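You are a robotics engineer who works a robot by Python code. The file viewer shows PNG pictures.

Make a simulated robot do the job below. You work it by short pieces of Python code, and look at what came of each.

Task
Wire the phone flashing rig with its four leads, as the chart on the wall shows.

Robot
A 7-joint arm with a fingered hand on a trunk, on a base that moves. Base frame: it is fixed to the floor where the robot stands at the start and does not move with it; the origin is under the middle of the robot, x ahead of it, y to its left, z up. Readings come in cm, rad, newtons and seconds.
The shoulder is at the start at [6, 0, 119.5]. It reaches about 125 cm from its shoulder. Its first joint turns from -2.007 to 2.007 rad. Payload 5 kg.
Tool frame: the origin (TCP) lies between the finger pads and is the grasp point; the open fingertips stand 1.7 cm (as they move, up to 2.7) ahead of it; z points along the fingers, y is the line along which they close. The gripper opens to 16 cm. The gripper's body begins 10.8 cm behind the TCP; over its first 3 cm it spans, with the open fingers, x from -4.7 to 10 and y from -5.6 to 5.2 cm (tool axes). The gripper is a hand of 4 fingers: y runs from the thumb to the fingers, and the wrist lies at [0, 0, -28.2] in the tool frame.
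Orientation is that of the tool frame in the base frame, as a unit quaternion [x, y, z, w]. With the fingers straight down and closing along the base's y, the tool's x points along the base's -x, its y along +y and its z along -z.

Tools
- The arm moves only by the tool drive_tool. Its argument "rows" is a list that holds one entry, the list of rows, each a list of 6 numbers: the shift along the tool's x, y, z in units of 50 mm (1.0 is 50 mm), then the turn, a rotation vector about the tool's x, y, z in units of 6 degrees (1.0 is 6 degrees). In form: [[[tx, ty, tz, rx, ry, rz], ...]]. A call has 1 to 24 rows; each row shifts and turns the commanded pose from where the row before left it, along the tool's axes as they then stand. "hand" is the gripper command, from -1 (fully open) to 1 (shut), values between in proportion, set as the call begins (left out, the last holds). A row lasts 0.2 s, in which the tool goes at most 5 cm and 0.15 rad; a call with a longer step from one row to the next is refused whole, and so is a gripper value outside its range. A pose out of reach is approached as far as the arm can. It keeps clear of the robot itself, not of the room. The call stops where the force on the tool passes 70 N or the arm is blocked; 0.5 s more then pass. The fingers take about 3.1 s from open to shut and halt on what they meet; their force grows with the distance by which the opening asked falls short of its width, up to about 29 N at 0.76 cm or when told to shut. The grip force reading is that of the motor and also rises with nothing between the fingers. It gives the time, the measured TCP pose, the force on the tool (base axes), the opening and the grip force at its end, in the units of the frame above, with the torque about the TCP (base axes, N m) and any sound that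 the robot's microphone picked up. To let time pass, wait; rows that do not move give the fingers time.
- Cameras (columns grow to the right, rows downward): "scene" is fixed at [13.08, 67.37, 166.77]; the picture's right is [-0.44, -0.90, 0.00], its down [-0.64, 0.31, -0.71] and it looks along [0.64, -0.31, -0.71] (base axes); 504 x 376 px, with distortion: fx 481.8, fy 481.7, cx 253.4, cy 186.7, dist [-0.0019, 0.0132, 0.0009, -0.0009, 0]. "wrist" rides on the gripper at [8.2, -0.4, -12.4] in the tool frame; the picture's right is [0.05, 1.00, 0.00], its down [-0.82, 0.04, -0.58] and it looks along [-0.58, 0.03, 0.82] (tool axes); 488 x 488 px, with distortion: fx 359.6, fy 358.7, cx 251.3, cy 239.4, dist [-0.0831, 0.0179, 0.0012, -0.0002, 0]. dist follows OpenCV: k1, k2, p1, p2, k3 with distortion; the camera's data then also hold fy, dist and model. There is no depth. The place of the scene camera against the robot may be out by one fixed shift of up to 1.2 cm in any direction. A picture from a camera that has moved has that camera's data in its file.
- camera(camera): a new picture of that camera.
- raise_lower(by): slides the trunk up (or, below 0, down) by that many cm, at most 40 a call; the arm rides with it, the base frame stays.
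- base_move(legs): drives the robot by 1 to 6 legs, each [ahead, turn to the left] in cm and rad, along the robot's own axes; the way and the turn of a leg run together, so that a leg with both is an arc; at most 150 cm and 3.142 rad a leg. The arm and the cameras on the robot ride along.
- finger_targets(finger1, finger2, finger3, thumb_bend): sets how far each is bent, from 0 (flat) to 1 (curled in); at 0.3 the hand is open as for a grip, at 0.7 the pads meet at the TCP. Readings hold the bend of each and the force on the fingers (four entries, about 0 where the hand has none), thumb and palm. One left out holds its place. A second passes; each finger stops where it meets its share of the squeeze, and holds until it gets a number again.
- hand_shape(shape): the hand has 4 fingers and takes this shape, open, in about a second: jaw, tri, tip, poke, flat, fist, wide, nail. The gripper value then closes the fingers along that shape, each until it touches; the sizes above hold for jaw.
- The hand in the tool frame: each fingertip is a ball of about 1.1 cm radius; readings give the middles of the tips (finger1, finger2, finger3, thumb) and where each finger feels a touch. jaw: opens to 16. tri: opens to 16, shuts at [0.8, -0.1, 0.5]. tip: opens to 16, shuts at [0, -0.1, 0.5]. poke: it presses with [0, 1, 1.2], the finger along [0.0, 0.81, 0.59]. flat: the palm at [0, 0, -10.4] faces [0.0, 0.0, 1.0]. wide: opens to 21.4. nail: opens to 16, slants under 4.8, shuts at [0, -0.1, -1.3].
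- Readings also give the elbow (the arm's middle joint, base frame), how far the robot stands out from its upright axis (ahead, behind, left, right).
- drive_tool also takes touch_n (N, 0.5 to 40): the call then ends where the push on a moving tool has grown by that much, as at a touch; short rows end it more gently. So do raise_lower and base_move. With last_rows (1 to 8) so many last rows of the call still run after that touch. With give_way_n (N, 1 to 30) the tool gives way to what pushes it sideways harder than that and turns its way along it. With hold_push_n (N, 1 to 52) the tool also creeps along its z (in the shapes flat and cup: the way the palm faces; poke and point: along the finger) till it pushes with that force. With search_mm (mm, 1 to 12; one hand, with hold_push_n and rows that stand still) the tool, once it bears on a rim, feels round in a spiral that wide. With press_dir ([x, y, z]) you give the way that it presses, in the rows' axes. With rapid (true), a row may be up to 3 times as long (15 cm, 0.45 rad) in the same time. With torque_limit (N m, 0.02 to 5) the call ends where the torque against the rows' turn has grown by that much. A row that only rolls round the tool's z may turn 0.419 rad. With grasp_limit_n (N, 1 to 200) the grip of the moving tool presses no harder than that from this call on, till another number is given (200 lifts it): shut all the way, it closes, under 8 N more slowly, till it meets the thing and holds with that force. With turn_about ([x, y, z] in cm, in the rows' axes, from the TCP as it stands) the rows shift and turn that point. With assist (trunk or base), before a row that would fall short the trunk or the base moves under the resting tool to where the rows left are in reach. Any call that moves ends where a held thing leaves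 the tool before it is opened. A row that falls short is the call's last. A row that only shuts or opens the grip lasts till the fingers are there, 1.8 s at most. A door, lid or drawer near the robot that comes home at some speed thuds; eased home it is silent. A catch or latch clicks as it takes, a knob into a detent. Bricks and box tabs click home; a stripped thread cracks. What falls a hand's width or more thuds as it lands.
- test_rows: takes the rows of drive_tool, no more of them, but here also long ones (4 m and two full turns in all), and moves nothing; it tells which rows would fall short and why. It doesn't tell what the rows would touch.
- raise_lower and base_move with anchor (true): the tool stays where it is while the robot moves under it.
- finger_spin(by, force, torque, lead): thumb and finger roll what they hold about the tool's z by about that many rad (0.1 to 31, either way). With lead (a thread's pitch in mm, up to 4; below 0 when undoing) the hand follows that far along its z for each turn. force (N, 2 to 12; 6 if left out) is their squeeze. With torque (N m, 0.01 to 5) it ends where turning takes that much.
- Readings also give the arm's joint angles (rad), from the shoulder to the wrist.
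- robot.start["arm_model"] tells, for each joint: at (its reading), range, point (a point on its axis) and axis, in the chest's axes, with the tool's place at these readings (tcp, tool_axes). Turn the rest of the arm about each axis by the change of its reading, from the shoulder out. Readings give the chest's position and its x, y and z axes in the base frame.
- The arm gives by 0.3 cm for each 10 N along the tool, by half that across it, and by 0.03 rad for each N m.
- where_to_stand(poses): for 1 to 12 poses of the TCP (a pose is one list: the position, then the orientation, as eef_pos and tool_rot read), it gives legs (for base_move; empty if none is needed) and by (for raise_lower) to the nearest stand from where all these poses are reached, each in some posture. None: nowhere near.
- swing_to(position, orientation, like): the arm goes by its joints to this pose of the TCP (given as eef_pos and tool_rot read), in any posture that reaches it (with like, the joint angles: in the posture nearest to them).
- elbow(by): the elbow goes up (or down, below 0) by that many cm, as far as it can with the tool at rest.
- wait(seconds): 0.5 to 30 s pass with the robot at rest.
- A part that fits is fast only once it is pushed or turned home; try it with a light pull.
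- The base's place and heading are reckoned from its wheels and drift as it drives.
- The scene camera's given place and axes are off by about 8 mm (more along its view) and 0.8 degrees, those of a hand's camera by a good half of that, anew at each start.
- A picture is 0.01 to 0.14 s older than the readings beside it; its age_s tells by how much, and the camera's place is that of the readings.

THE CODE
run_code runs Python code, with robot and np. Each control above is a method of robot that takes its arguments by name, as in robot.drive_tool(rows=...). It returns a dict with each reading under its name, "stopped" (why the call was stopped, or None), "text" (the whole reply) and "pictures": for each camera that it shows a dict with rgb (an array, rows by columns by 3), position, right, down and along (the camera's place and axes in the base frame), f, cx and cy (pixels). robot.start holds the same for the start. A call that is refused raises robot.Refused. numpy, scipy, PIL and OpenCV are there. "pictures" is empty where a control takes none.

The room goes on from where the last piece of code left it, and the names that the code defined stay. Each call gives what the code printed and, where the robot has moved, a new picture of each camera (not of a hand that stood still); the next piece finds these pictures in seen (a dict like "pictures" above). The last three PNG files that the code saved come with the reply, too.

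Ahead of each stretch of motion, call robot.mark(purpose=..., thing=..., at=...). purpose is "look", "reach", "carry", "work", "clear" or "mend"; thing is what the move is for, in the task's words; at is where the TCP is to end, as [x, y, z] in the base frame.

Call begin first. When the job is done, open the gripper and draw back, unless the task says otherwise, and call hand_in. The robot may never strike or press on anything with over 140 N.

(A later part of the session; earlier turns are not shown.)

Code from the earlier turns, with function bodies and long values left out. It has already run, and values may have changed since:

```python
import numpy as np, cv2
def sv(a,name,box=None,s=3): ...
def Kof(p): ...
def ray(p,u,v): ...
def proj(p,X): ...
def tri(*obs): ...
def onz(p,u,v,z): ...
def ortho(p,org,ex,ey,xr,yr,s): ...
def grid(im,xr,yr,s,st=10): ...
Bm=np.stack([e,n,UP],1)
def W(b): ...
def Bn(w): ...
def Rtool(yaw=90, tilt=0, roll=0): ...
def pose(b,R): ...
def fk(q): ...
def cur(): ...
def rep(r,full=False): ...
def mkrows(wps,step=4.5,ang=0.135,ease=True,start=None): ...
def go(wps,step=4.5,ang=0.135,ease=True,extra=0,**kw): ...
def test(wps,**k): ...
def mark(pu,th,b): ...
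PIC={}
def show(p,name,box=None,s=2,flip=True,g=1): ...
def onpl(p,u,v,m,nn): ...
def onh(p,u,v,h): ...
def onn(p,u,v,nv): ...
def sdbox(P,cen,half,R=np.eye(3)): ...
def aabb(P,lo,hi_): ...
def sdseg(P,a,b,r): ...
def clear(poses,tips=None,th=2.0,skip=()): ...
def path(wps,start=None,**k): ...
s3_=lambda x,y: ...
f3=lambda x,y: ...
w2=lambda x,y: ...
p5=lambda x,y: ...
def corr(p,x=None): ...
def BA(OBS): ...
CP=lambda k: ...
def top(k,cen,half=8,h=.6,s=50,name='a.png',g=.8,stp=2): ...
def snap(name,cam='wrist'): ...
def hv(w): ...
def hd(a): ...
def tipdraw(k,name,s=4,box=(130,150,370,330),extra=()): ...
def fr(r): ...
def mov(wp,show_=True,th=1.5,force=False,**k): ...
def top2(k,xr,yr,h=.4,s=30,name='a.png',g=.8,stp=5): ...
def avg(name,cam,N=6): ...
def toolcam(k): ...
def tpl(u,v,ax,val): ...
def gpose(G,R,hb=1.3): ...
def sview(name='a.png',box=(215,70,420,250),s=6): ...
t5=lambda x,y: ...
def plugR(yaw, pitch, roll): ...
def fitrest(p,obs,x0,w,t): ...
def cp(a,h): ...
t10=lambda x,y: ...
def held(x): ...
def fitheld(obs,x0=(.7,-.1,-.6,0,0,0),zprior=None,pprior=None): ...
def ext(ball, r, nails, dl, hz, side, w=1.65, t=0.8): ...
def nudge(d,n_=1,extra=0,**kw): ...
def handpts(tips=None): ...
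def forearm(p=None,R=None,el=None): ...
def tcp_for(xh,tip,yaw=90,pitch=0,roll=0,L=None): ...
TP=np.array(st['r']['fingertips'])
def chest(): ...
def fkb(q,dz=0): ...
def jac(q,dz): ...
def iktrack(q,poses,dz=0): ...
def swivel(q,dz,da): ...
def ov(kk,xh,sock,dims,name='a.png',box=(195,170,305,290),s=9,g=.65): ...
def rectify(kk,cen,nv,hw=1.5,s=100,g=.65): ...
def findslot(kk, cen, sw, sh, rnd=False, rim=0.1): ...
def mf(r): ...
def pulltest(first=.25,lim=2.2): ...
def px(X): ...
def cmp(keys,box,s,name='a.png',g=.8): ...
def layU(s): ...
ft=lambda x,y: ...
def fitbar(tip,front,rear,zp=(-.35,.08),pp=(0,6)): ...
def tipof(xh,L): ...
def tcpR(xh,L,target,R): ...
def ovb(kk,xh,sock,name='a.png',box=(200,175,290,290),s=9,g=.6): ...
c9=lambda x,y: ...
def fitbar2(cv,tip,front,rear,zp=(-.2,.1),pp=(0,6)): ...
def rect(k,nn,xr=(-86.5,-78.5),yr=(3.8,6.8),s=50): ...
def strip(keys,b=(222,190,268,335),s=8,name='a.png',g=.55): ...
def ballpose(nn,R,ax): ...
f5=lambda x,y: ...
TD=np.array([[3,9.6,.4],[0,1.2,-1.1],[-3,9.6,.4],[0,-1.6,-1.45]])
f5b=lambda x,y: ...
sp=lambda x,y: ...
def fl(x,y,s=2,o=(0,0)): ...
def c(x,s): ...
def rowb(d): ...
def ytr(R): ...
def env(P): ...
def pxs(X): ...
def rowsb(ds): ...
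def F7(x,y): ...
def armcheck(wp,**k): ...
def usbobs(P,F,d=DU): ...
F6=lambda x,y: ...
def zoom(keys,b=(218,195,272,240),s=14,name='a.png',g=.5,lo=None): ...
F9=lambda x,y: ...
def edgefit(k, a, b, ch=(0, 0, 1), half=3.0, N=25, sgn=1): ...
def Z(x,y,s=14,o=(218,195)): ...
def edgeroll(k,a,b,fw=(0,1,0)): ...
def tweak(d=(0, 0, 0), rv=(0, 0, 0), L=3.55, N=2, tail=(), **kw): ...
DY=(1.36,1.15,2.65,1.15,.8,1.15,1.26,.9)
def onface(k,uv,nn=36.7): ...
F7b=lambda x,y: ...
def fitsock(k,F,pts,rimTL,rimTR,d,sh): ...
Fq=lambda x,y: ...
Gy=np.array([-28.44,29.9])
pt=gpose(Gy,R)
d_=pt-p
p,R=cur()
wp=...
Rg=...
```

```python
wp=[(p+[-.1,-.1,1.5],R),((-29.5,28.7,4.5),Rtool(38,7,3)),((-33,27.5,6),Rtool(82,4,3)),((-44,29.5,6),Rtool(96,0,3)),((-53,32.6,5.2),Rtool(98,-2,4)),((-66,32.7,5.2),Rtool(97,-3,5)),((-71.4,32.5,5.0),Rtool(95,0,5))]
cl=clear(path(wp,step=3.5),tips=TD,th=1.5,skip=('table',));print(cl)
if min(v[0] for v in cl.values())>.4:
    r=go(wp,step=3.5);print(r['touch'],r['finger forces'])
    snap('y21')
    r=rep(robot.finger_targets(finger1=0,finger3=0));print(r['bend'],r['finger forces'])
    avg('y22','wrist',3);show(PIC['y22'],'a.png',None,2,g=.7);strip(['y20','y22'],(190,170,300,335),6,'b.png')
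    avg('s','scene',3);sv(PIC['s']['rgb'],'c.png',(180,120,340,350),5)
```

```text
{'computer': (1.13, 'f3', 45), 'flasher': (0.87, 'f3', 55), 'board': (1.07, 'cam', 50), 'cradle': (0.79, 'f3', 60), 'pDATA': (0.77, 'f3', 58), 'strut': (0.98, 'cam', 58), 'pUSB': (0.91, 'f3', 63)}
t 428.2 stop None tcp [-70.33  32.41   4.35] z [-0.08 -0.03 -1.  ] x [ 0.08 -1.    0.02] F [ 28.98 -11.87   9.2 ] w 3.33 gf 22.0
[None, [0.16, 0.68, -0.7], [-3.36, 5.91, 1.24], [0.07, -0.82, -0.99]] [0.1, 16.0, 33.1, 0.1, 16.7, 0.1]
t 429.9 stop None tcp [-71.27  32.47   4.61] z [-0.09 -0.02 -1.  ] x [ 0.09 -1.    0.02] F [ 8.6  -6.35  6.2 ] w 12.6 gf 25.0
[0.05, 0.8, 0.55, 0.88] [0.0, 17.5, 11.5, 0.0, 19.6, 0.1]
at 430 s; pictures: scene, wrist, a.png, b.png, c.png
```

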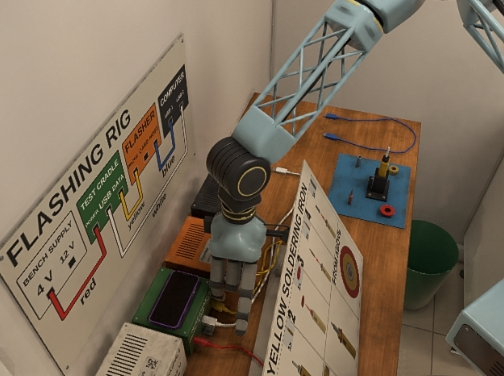

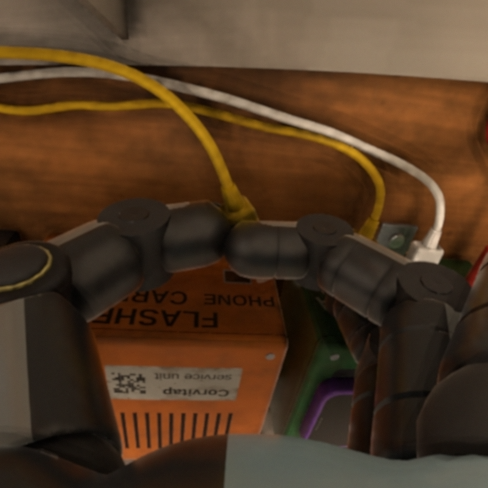

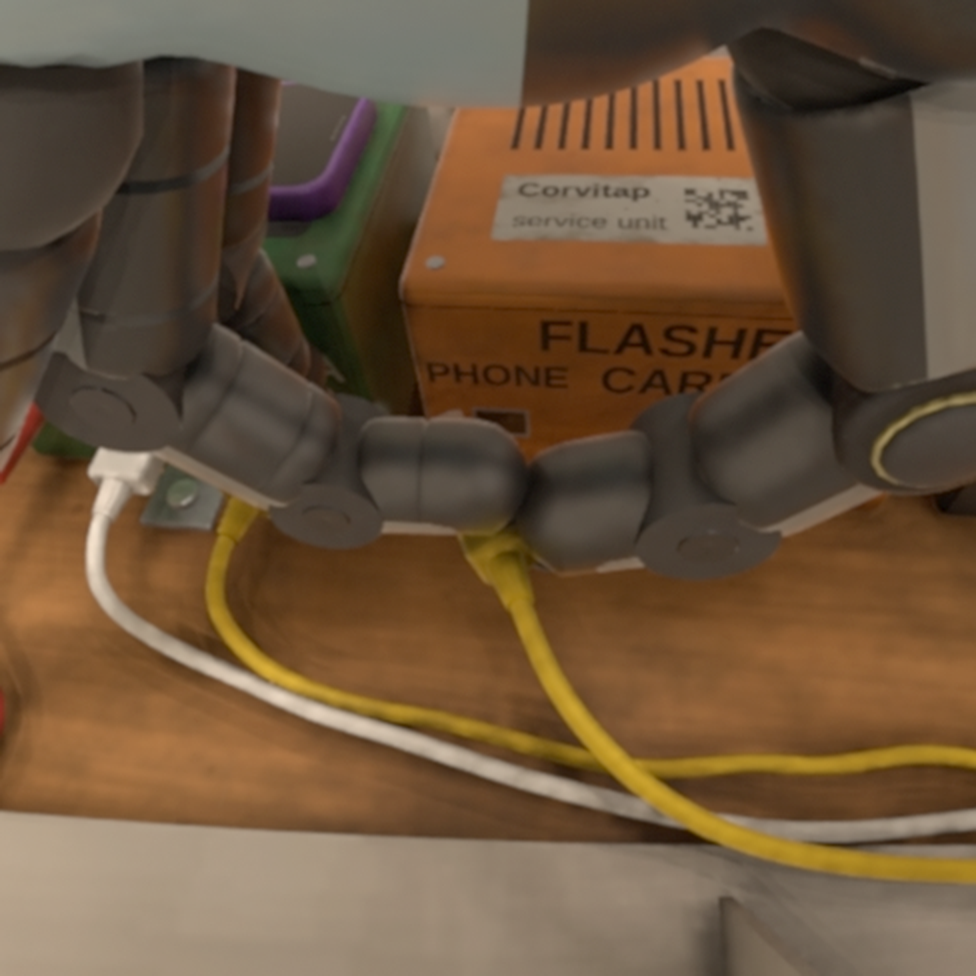

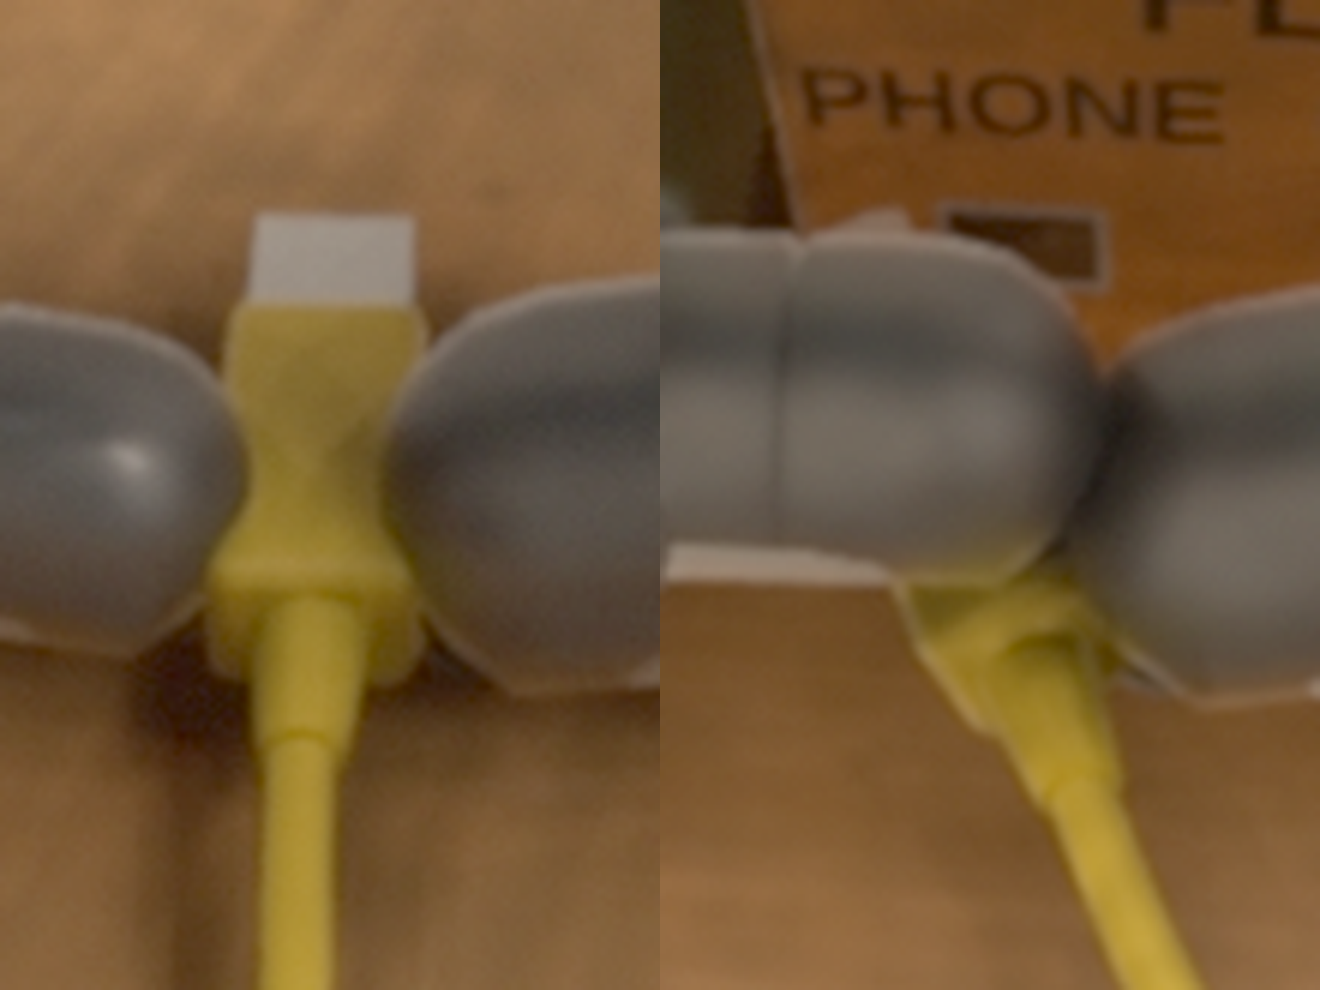

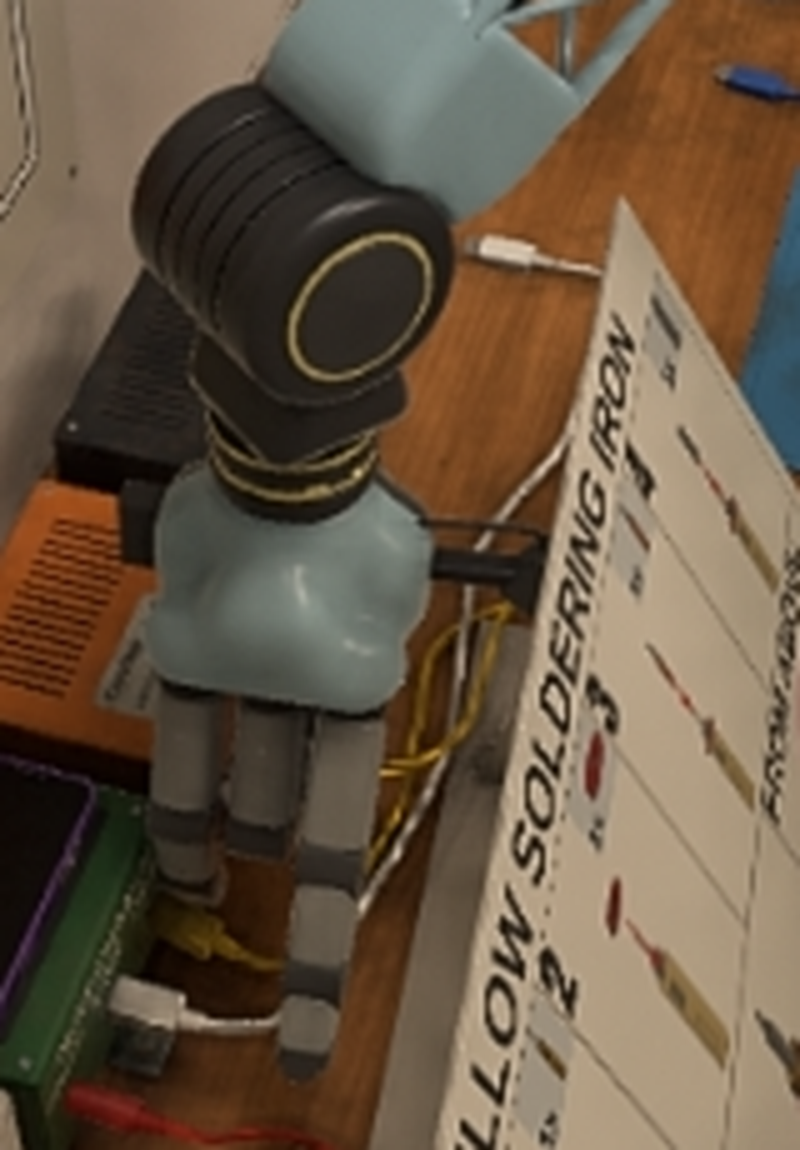

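```python
print(r['text'])
avg('s','scene',8);a=PIC['s']['rgb'];sv((255*(a/255.)**.7).astype(np.uint8),'c.png',(190,275,250,350),14)
show(PIC['y22'],'a.png',(20,150,280,330),5,g=.6)
p,R=cur()
for t in r['fingertips']: print(p+Bm.T@R@np.array(t))
print([None if t is None else p+Bm.T@R@np.array(t) for t in r['touch']])
```

```text
t: 429.9
eef_pos: [64.42, 44.76, 84.54]
tool_rot: [-0.44, 0.897, 0.037, -0.027]
contact_force: [2.0, -10.5, 6.2]
mean force: [5.8, -16.27, 6.66]
torque: [0.27, 0.15, 0.06]
grip_width: 12.6
finger_force: 25.0
shape: fingers
bend: [0.05, 0.8, 0.55, 0.88]
finger forces: [0.0, 17.5, 11.5, 0.0, 19.6, 0.1]
fingertips: [[3.08, 11.89, -0.9], [-0.01, 0.06, -2.21], [-2.98, 3.73, 1.45], [0.05, -1.92, -1.33]]
touch: [-, [0.09, -0.5, -1.36], [-3.31, 5.01, 1.18], [0.14, -0.94, -0.61]]
joint angles: [0.14, 1.105, 1.002, 1.988, -1.197, 0.841, -0.778]
elbow: [69.9, 6.89, 139.98]
trunk travel left (down, up): [-55.2, 43.8]
robot x, y, heading: [18.38, 1.3, 0.157]
stands out: [62.4, 31.0, 44.0, 35.0]
chest position: [18.28, 1.3, 119.82]
chest axes: [[0.9882, 0.153, 0.0], [-0.153, 0.9882, 0.0006], [0.0001, -0.0006, 1.0]]
[-82.71  28.39   6.63]
[-71.13  32.53   6.82]
[-75.36  35.08   3.45]
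[-69.24  32.62   5.76]
[None, array([-70.64,  32.46,   5.92]), array([-76.64,  35.3 ,   3.83]), array([-70.27,  32.43,   5.13])]
at 430 s; pictures: c.png, a.png
```

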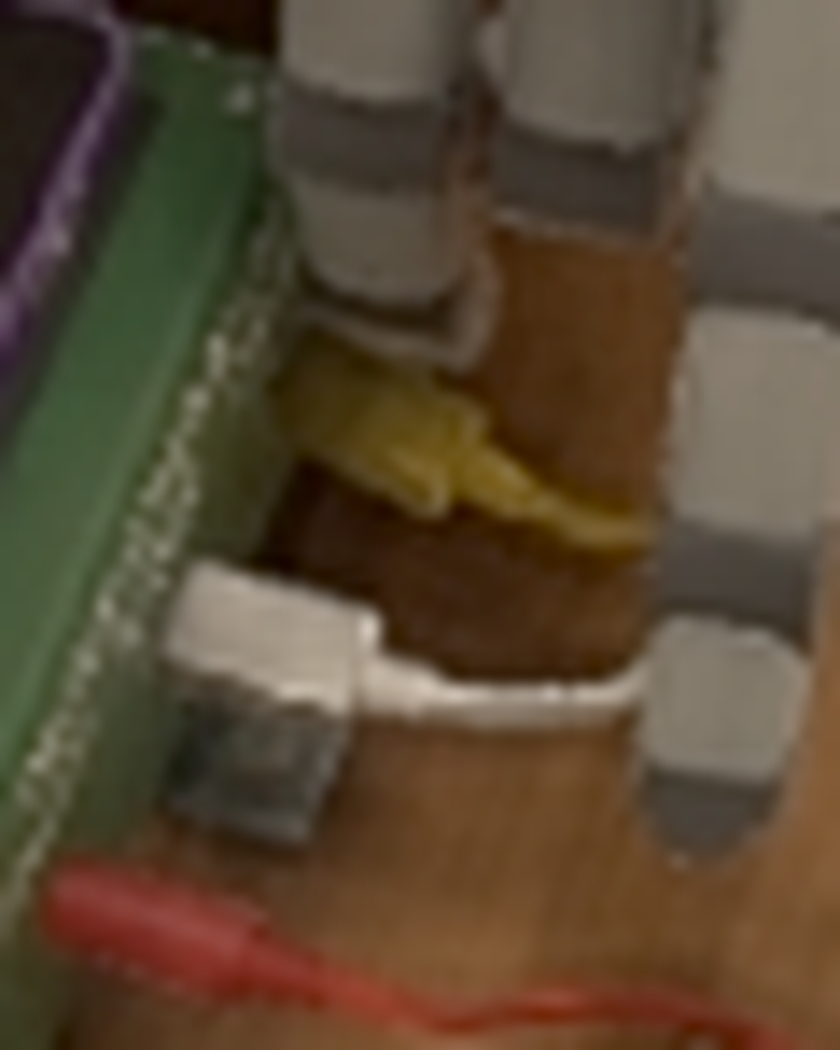

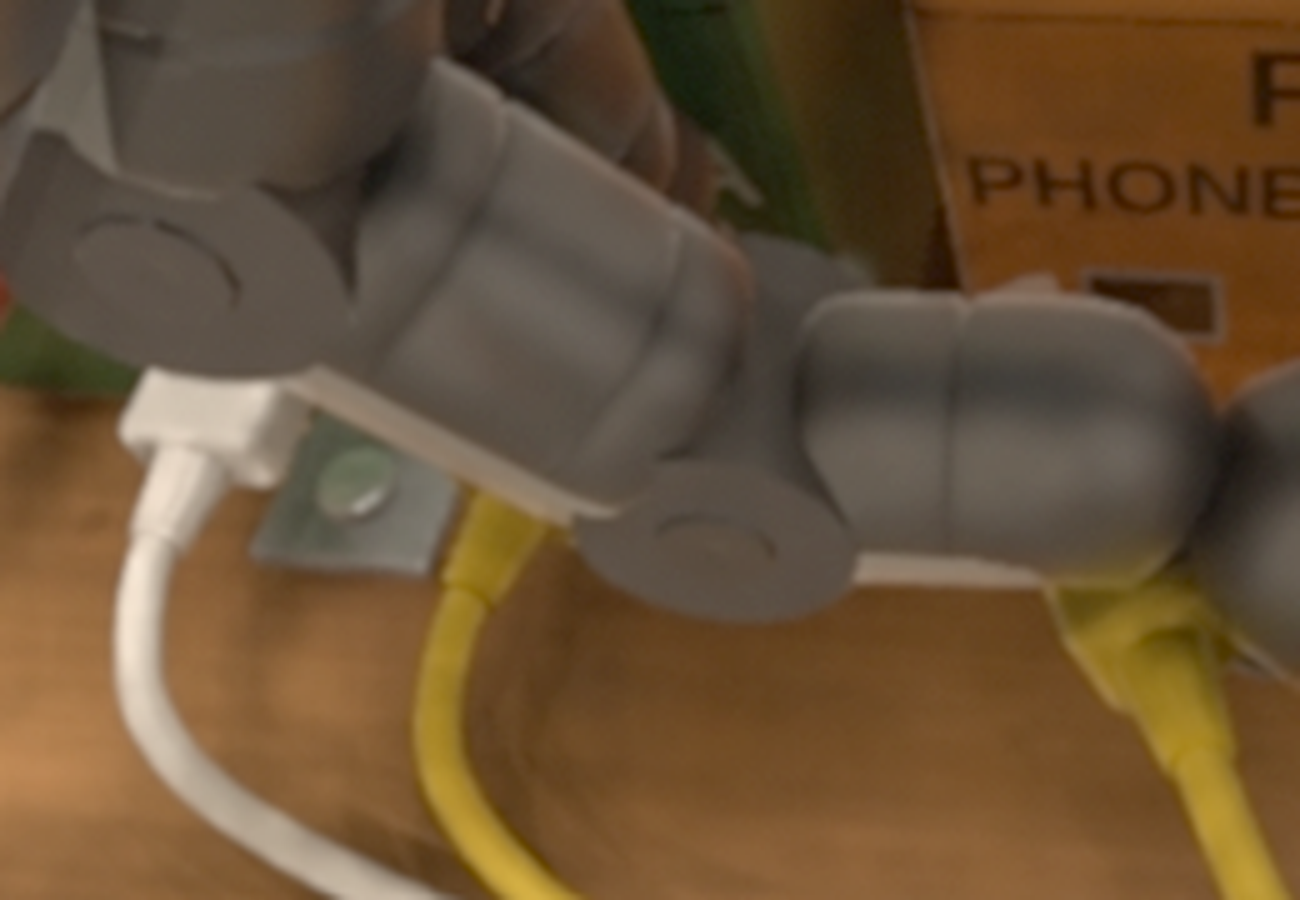

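```python
mark('mend','yellow lead',(-70,32.6,7))
r=rep(robot.finger_targets(finger3=.6));print(r['bend'],r['finger forces'],r['fingertips'],r['touch'])
snap('y23');show(PIC['y23'],'a.png',(20,150,330,330),4,g=.6)
avg('s','scene',6);a=PIC['s']['rgb'];sv((255*(a/255.)**.7).astype(np.uint8),'c.png',(190,275,250,350),12)
```

```text
t 430.8 stop None tcp [-71.36  32.59   4.26] z [-0.09 -0.02 -1.  ] x [ 0.09 -1.    0.02] F [ 5.06 -2.67  2.8 ] w 12.59 gf 21.6
[0.05, 0.8, 0.57, 0.58] [0.1, 17.9, 5.9, 0.0, 20.0, 0.0] [[3.08, 11.89, -0.9], [0.06, 0.15, -2.17], [-3.01, 3.6, 1.15], [-0.02, -1.79, -1.27]] [None, [0.1, -0.52, -1.43], [-3.28, 4.73, 0.92], [0.2, -0.84, -0.54]]
at 431 s; pictures: scene, wrist, a.png, c.png
```

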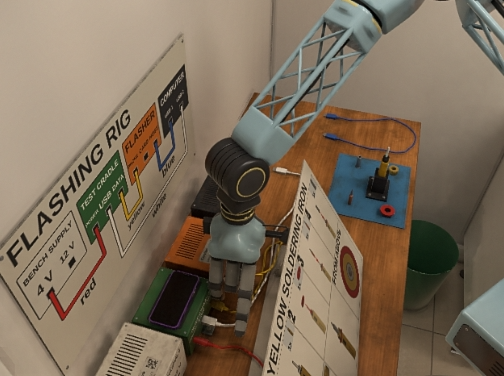

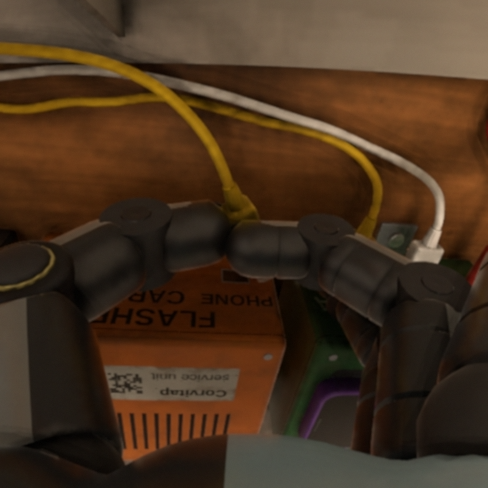

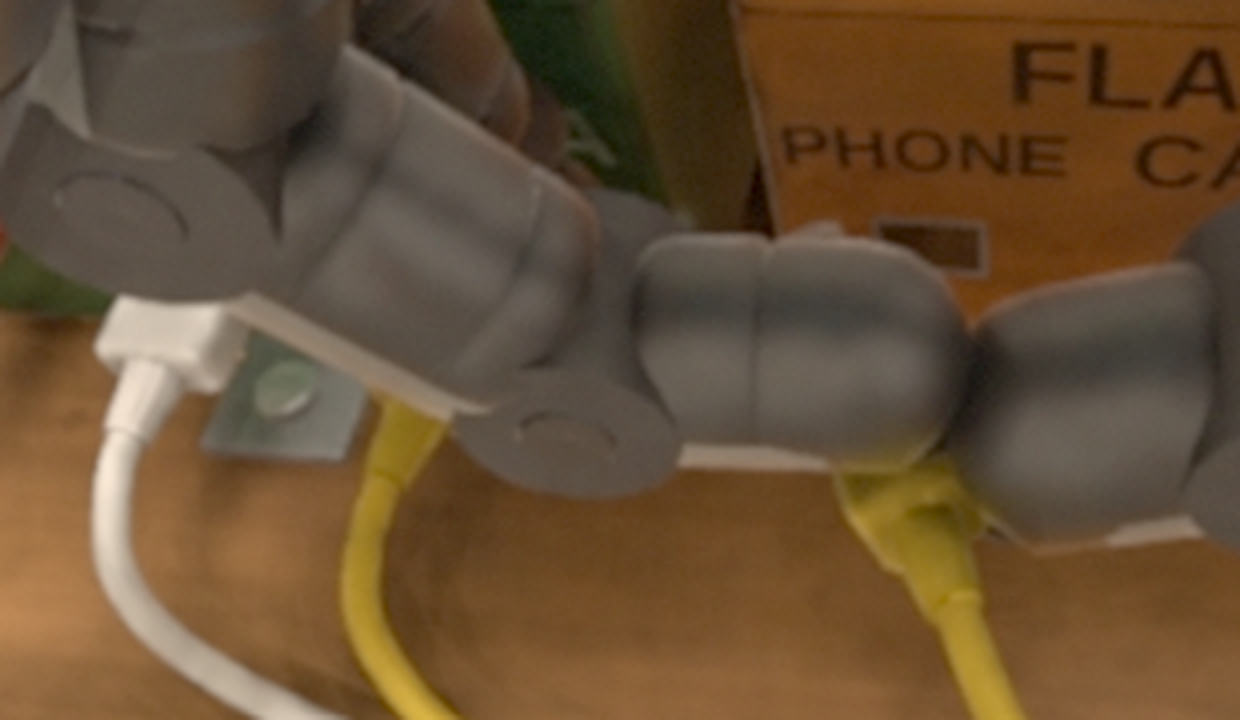

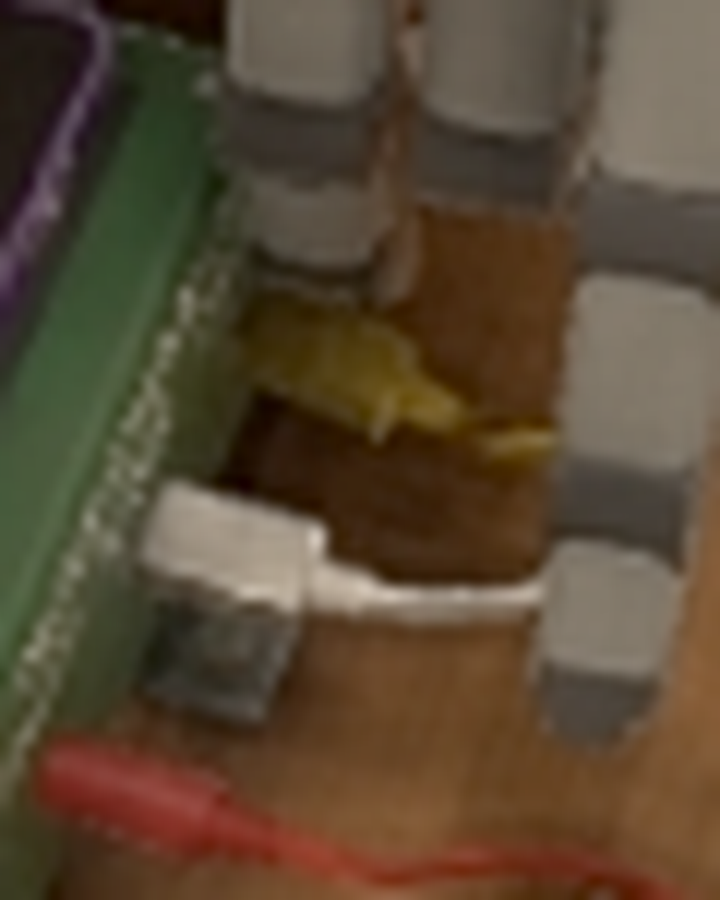

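```python
r=rep(robot.drive_tool(rows=[rowsb([(.6,-.05,.2),(1.,0,.4),(1.,.05,.4),(.6,.05,.2)])]));print(r['bend'],r['finger forces'],r['fingertips'],r['touch'])
avg('y24','wrist',3);show(PIC['y24'],'a.png',(0,150,330,330),4,g=.6)
avg('s','scene',8);a=PIC['s']['rgb'];sv((255*(a/255.)**.7).astype(np.uint8),'c.png',(190,275,250,350),12)
```

```text
t 432.1 stop None tcp [-68.42  32.4    5.54] z [-0.08 -0.03 -1.  ] x [ 0.09 -1.    0.02] F [-0.47  0.65 -0.6 ] w 12.92 gf 19.0
[0.02, 0.8, 0.53, 0.58] [0.1, 17.8, 0.0, 0.0, 19.9, 0.0] [[2.99, 12.3, -1.26], [0.06, 0.15, -2.17], [-2.93, 4.32, 1.13], [-0.02, -1.79, -1.27]] [None, [0.01, -0.53, -1.44], None, [0.17, -0.92, -0.64]]
at 432 s; pictures: scene, wrist, a.png, c.png
```

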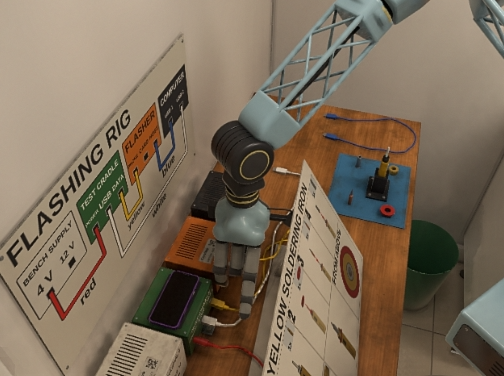

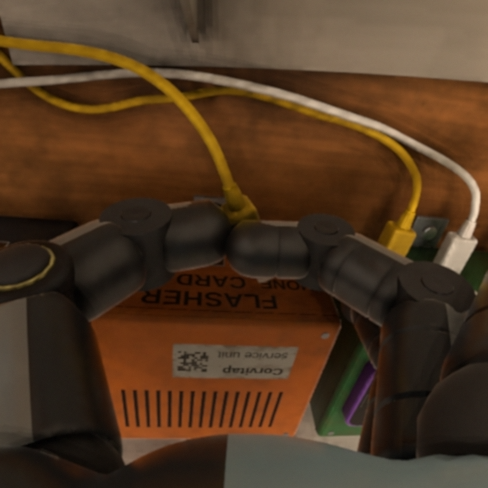

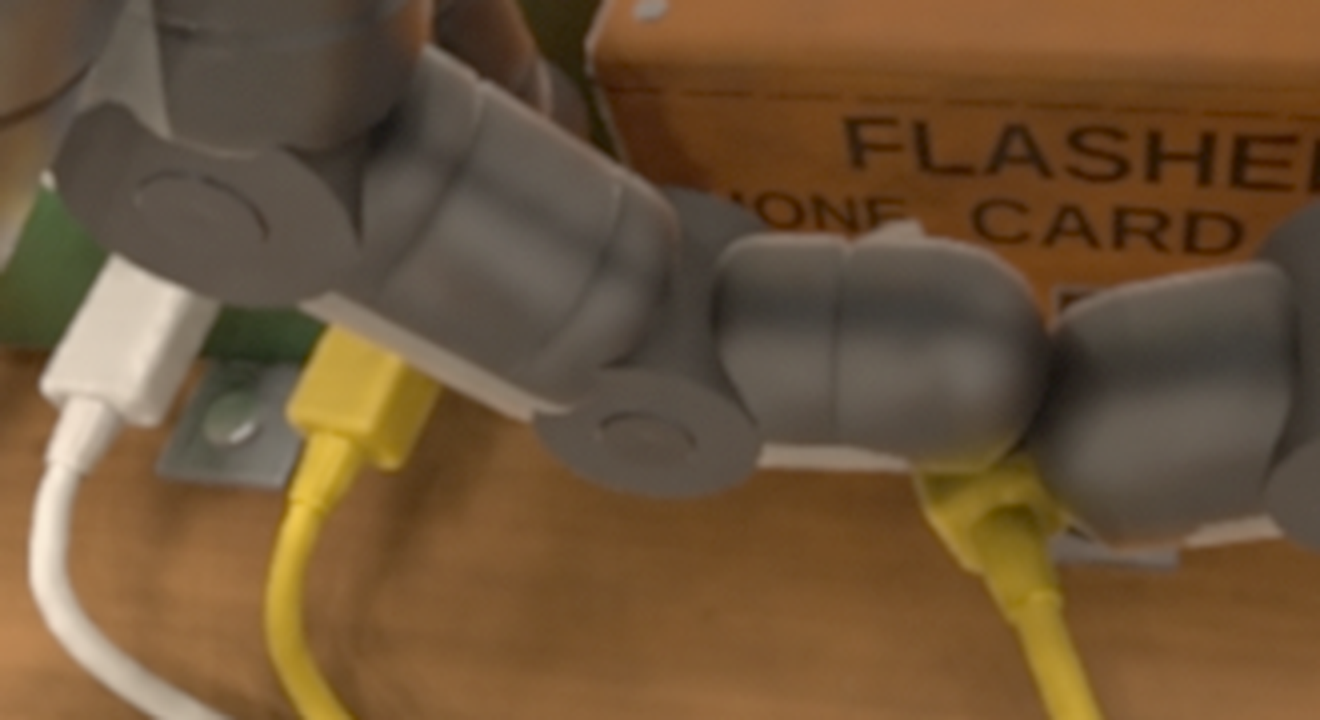

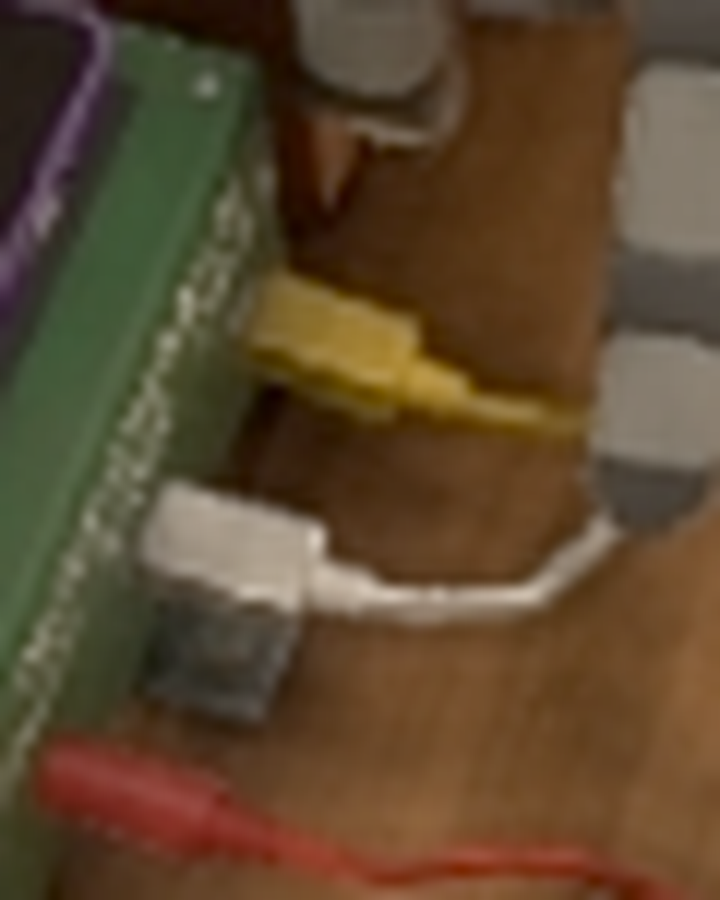

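```python
p=CP('y24');F4=lambda x,y: fl(x,y,4,(0,150))
print('DATA rear',onh(p,*F4(287,408),3.62),onh(p,*F4(372,432),3.62),'USB rear',onh(p,*F4(42,387),3.42),onh(p,*F4(135,407),3.42))
obs=usbobs(dict(rTL=(930,662),rBL=(982,735),rTR=(1088,587),tTR=(902,203)),F6,DY)
xh=fitheld(obs,(.6,-.3,-.5,20,0,-35),zprior=(-.35,.1))
ov('y24',xh,np.array([-67.1,36.7,3.0]),DY,box=(185,175,305,305),s=6)
top('y24',(-63,31),9,.3,50,'b.png',stp=2)
```

```text
DATA rear [-77.69  33.93   3.62] [-76.35  33.67   3.62] USB rear [-81.74  34.07   3.42] [-80.12  33.87   3.42]
held [  0.64  -0.62  -0.08  22.64  -2.26 -23.2 ] sd [0.06 0.01 0.09 0.49 0.79 1.24] rms 1.5137187676193122
at 432 s; pictures: a.png, b.png
```

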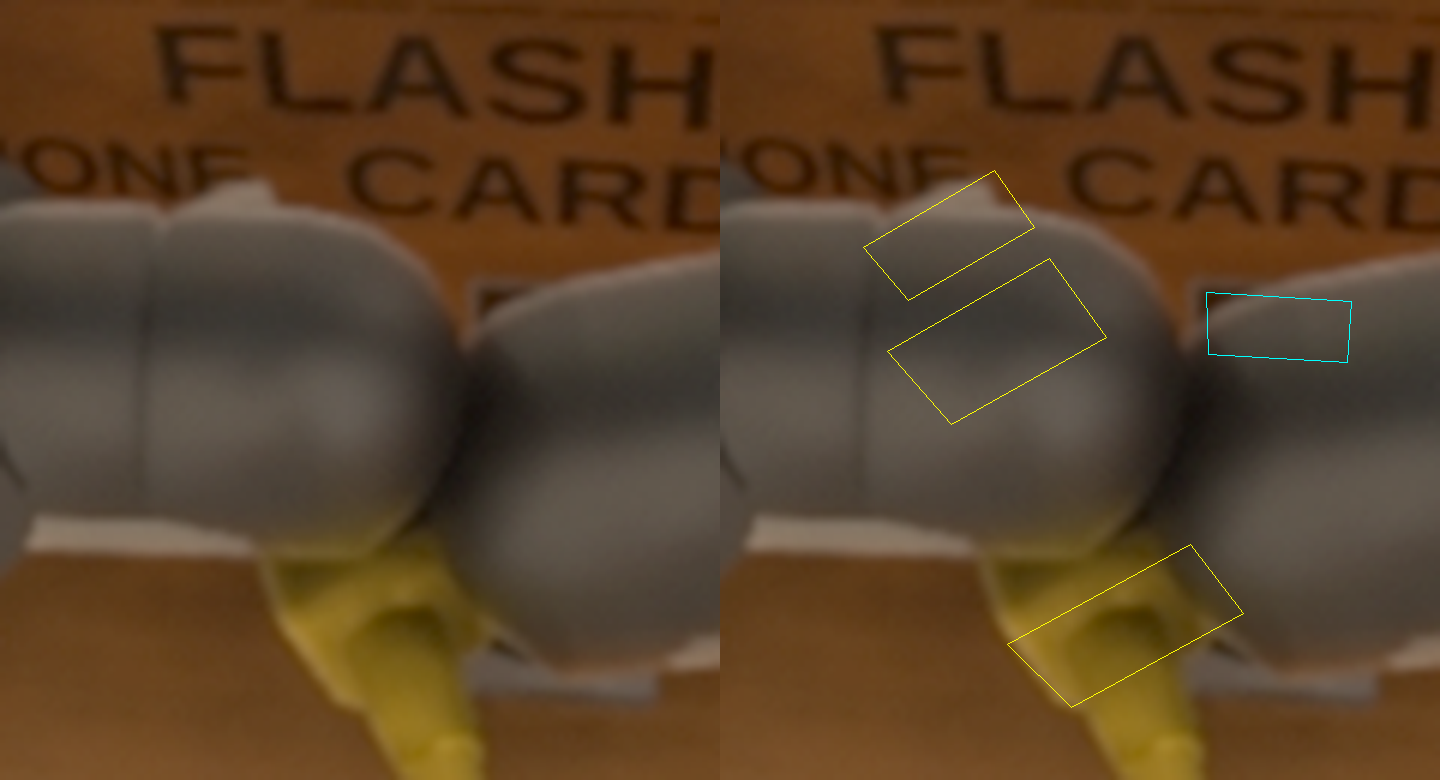

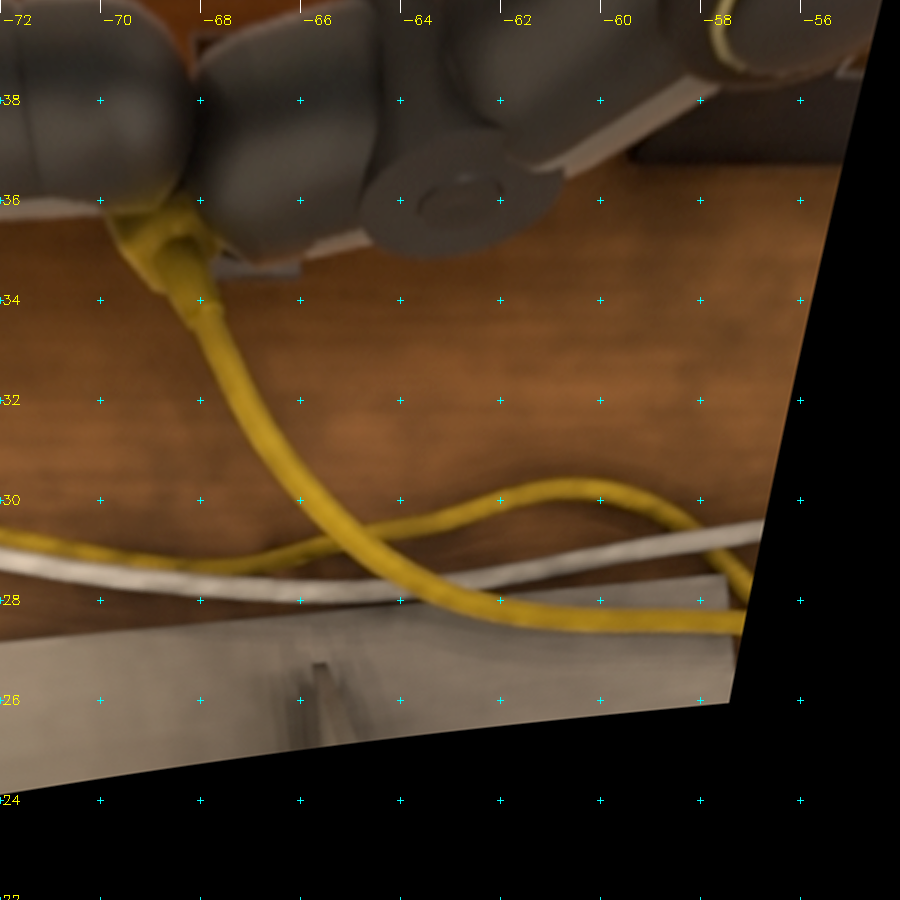

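```python
Rg=Rtool(89,0,20);wp=[((-63,32.3,3.6),Rtool(91,-1,15)),((-61,32.2,2.0),Rg)]
print(clear(path(wp+[((-61,32.2,1.3),Rg)],step=2.5),th=1.2))
mark('mend','yellow lead',(-61,32.2,1.3))
r=go(wp,step=2.5)
p,R=cur();r=go([((-61,32.2,1.3),R)],step=.4,ease=False,touch_n=2);print(r['finger forces'])
snap('y25');show(PIC['y25'],'a.png',(60,120,400,400),3,g=.7)
```

```text
{'strut': (0.3, 'cam', 3), 'cradle': (1.19, 'f3', 0), 'flasher': (0.3, 'f3', 10), 'table': (0.54, 'th', 15)}
t 433.5 stop None tcp [-60.97  32.29   2.15] z [-0.34  0.01 -0.94] x [-0.02 -1.   -0.  ] F [-0.89  0.67 -0.3 ] w 12.93 gf 19.3
t 434.4 stop None tcp [-60.86  32.3    1.28] z [-0.34  0.01 -0.94] x [-0.02 -1.   -0.  ] F [-0.36 -0.06 -0.3 ] w 12.93 gf 19.2
[0.0, 18.1, 0.1, 0.0, 20.2, 0.0]
at 435 s; pictures: scene, wrist, a.png
```

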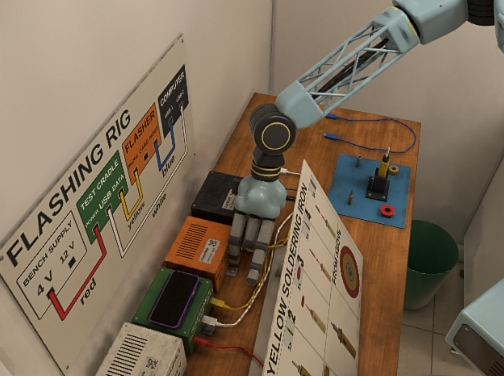

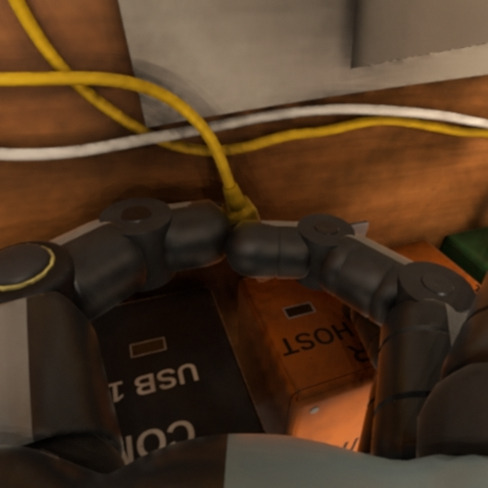

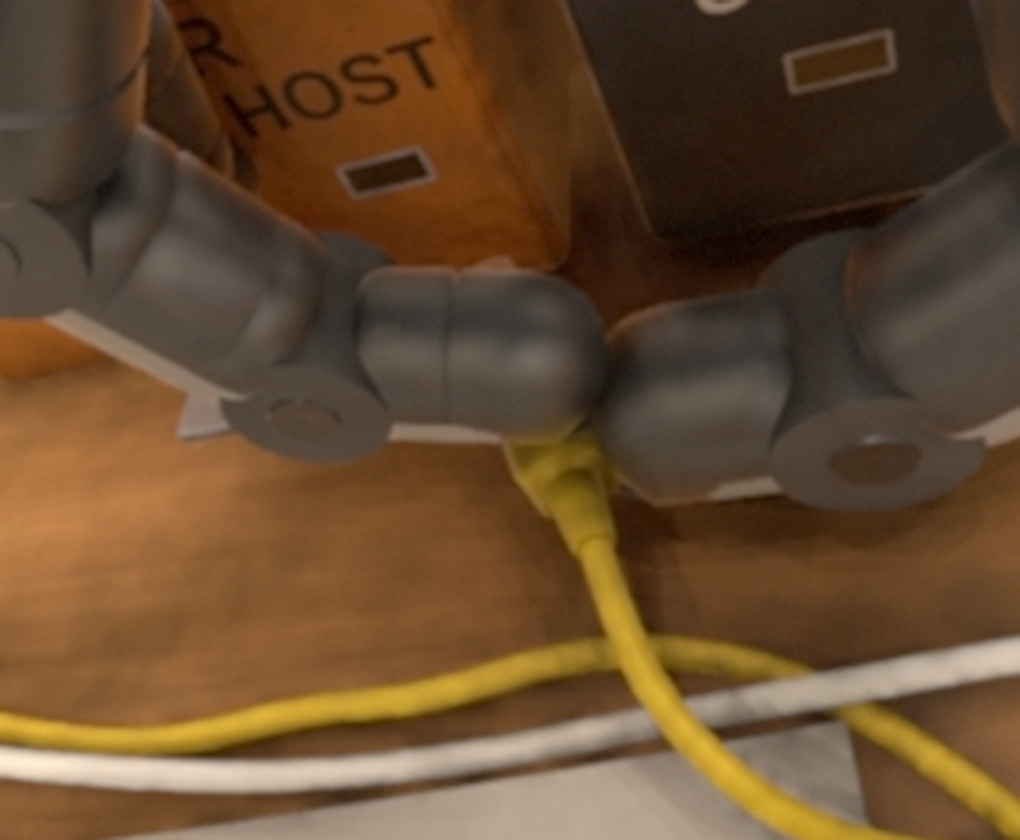

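```python
r=rep(robot.drive_tool(rows=[[[0.]*6]],hand=hv(2.4),grasp_limit_n=16));print(r['shape'],r['fingertips'],r['finger forces'])
avg('y26','wrist',3);show(PIC['y26'],'a.png',(60,120,400,400),3,g=.7);top('y26',(-61.5,32.5),4,1.15,100,'b.png',stp=1)
```

```text
t 436.1 stop None tcp [-60.86  32.31   1.29] z [-0.34  0.01 -0.94] x [-0.02 -1.   -0.  ] F [-0.77  0.1   0.8 ] w 2.33 gf 0.0
nail [[3.01, 12.59, -1.56], [0.05, 2.2, -1.22], [-2.96, 12.28, -1.32], [-0.05, -2.45, -1.39]] [0.0, 0.0, 0.1, 0.1, 0.1, 0.1]
at 436 s; pictures: scene, wrist, a.png, b.png
```

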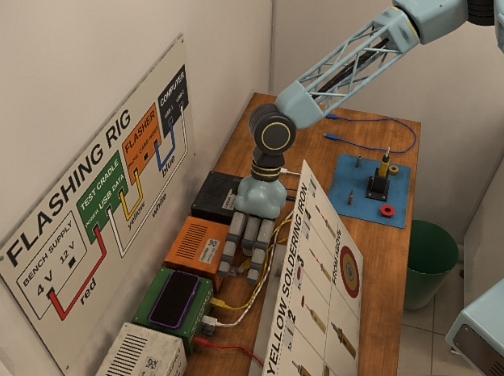

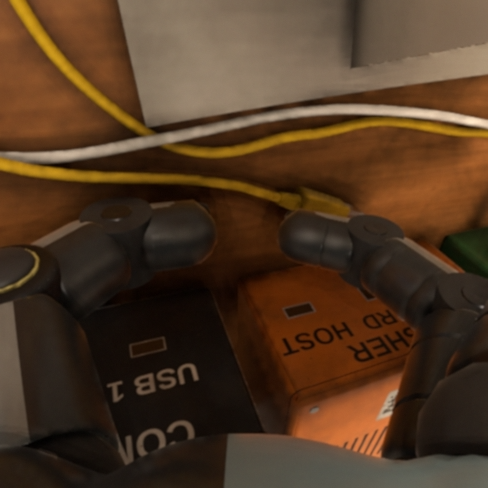

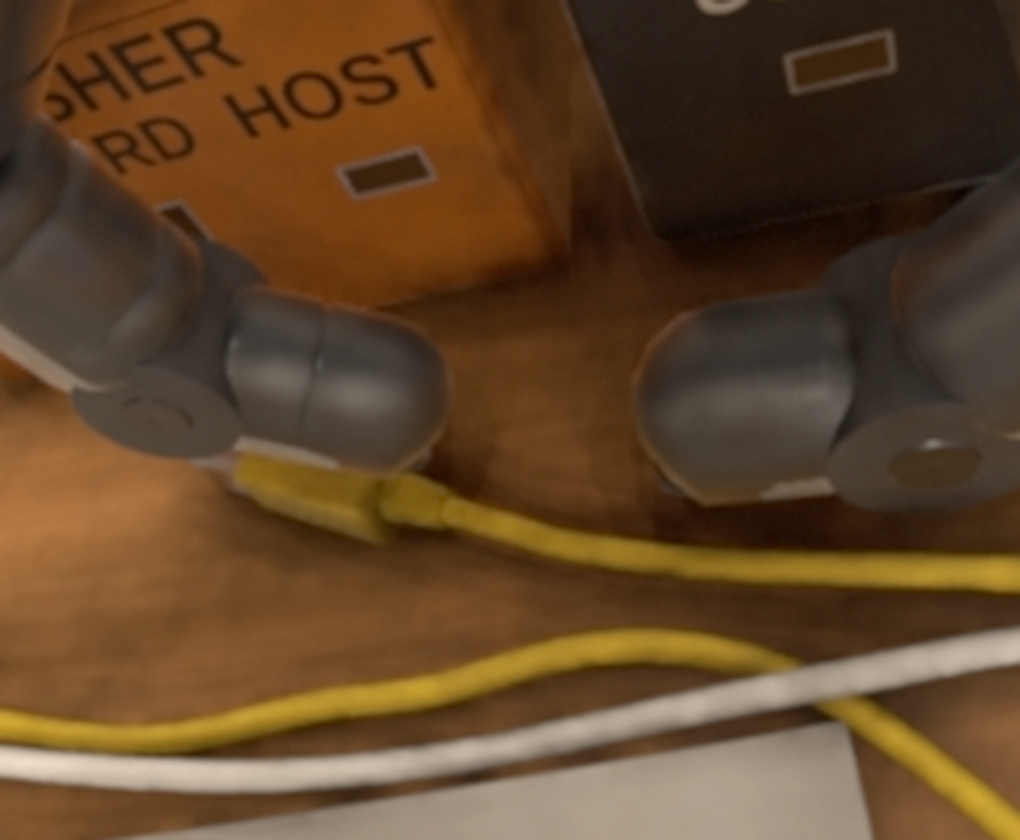

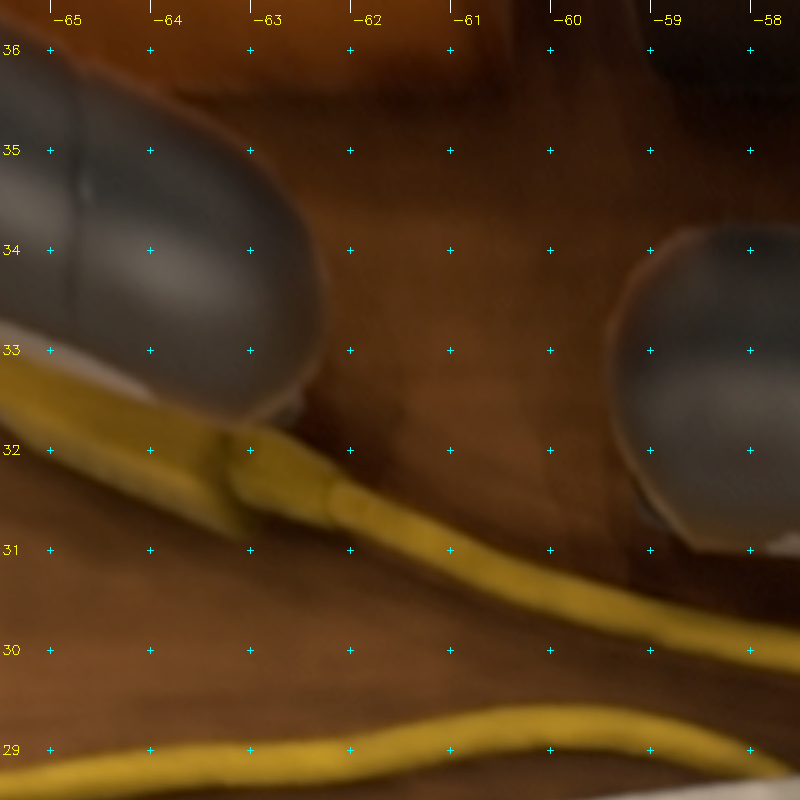

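```python
Rg=Rtool(94.5,1,22);axD=np.array([-76.92,33.25,3.06]);a_=ballpose(axD[1]-.15,Rg,axD)
wp=[((-61.5,32.6,3.0),Rtool(91,-2,20)),((-69,33.2,3.6),Rtool(95,-4,20)),((-75.5,33.1,3.7),Rtool(95,-2,21)),(a_+[0,0,1.5],Rg)]
print(a_,clear(path(wp,step=3),th=1.2),armcheck(wp));print(clear(path([(a_,Rg)],start=(a_+[0,0,1.5],Rg)),th=1.2))
```

```text
[-77.53  33.07   1.96] {'flasher': (0.11, 'f3', 0), 'table': (0.44, 'th', 0), 'cradle': (0.59, 'f3', 5), 'computer': (0.99, 'th', 11), 'pDATA': (0.44, 'th', 24), 'supply': (0.45, 'f3', 24)} ([2.6, 3.8, 3.5, 3.7, 3.8, 3.8, 2.9], array([ 0.22,  1.26,  1.09,  1.96, -1.09,  0.73, -0.91]), array([-37. ,   7.3,  53.4]))
{'supply': (0.45, 'f3', 0), 'pDATA': (0.43, 'th', 2), 'pUSB': (0.49, 'f2', 3), 'cradle': (0.62, 'f3', 3), 'table': (0.9, 'th', 3)}
at 436 s; pictures: none, as the robot has not moved
```

```python
mark('mend','yellow plug in CRADLE DATA',a_)
r=go(wp,step=3);print(r['finger forces'],forearm())
avg('y27','wrist',4);tipdraw('y27','a.png',extra=[axD,(-76.9,34.05,3.06),(-76.9,36.7,3.08)]);strip(['y16','y27'],(200,160,300,290),7,'b.png',g=.6)
```

```text
t 438.2 stop None tcp [-77.72  33.     3.46] z [-0.37 -0.01 -0.93] x [ 0.07 -1.   -0.02] F [-0.36 -0.2  -0.4 ] w 2.38 gf 0.1
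[0.1, 0.0, 0.0, 0.0, 0.0, 0.0] (3.0, array([-67.24,  33.33,  29.64]), array([-37.45,   7.38,  53.69]))
at 438 s; pictures: scene, wrist, a.png, b.png
```

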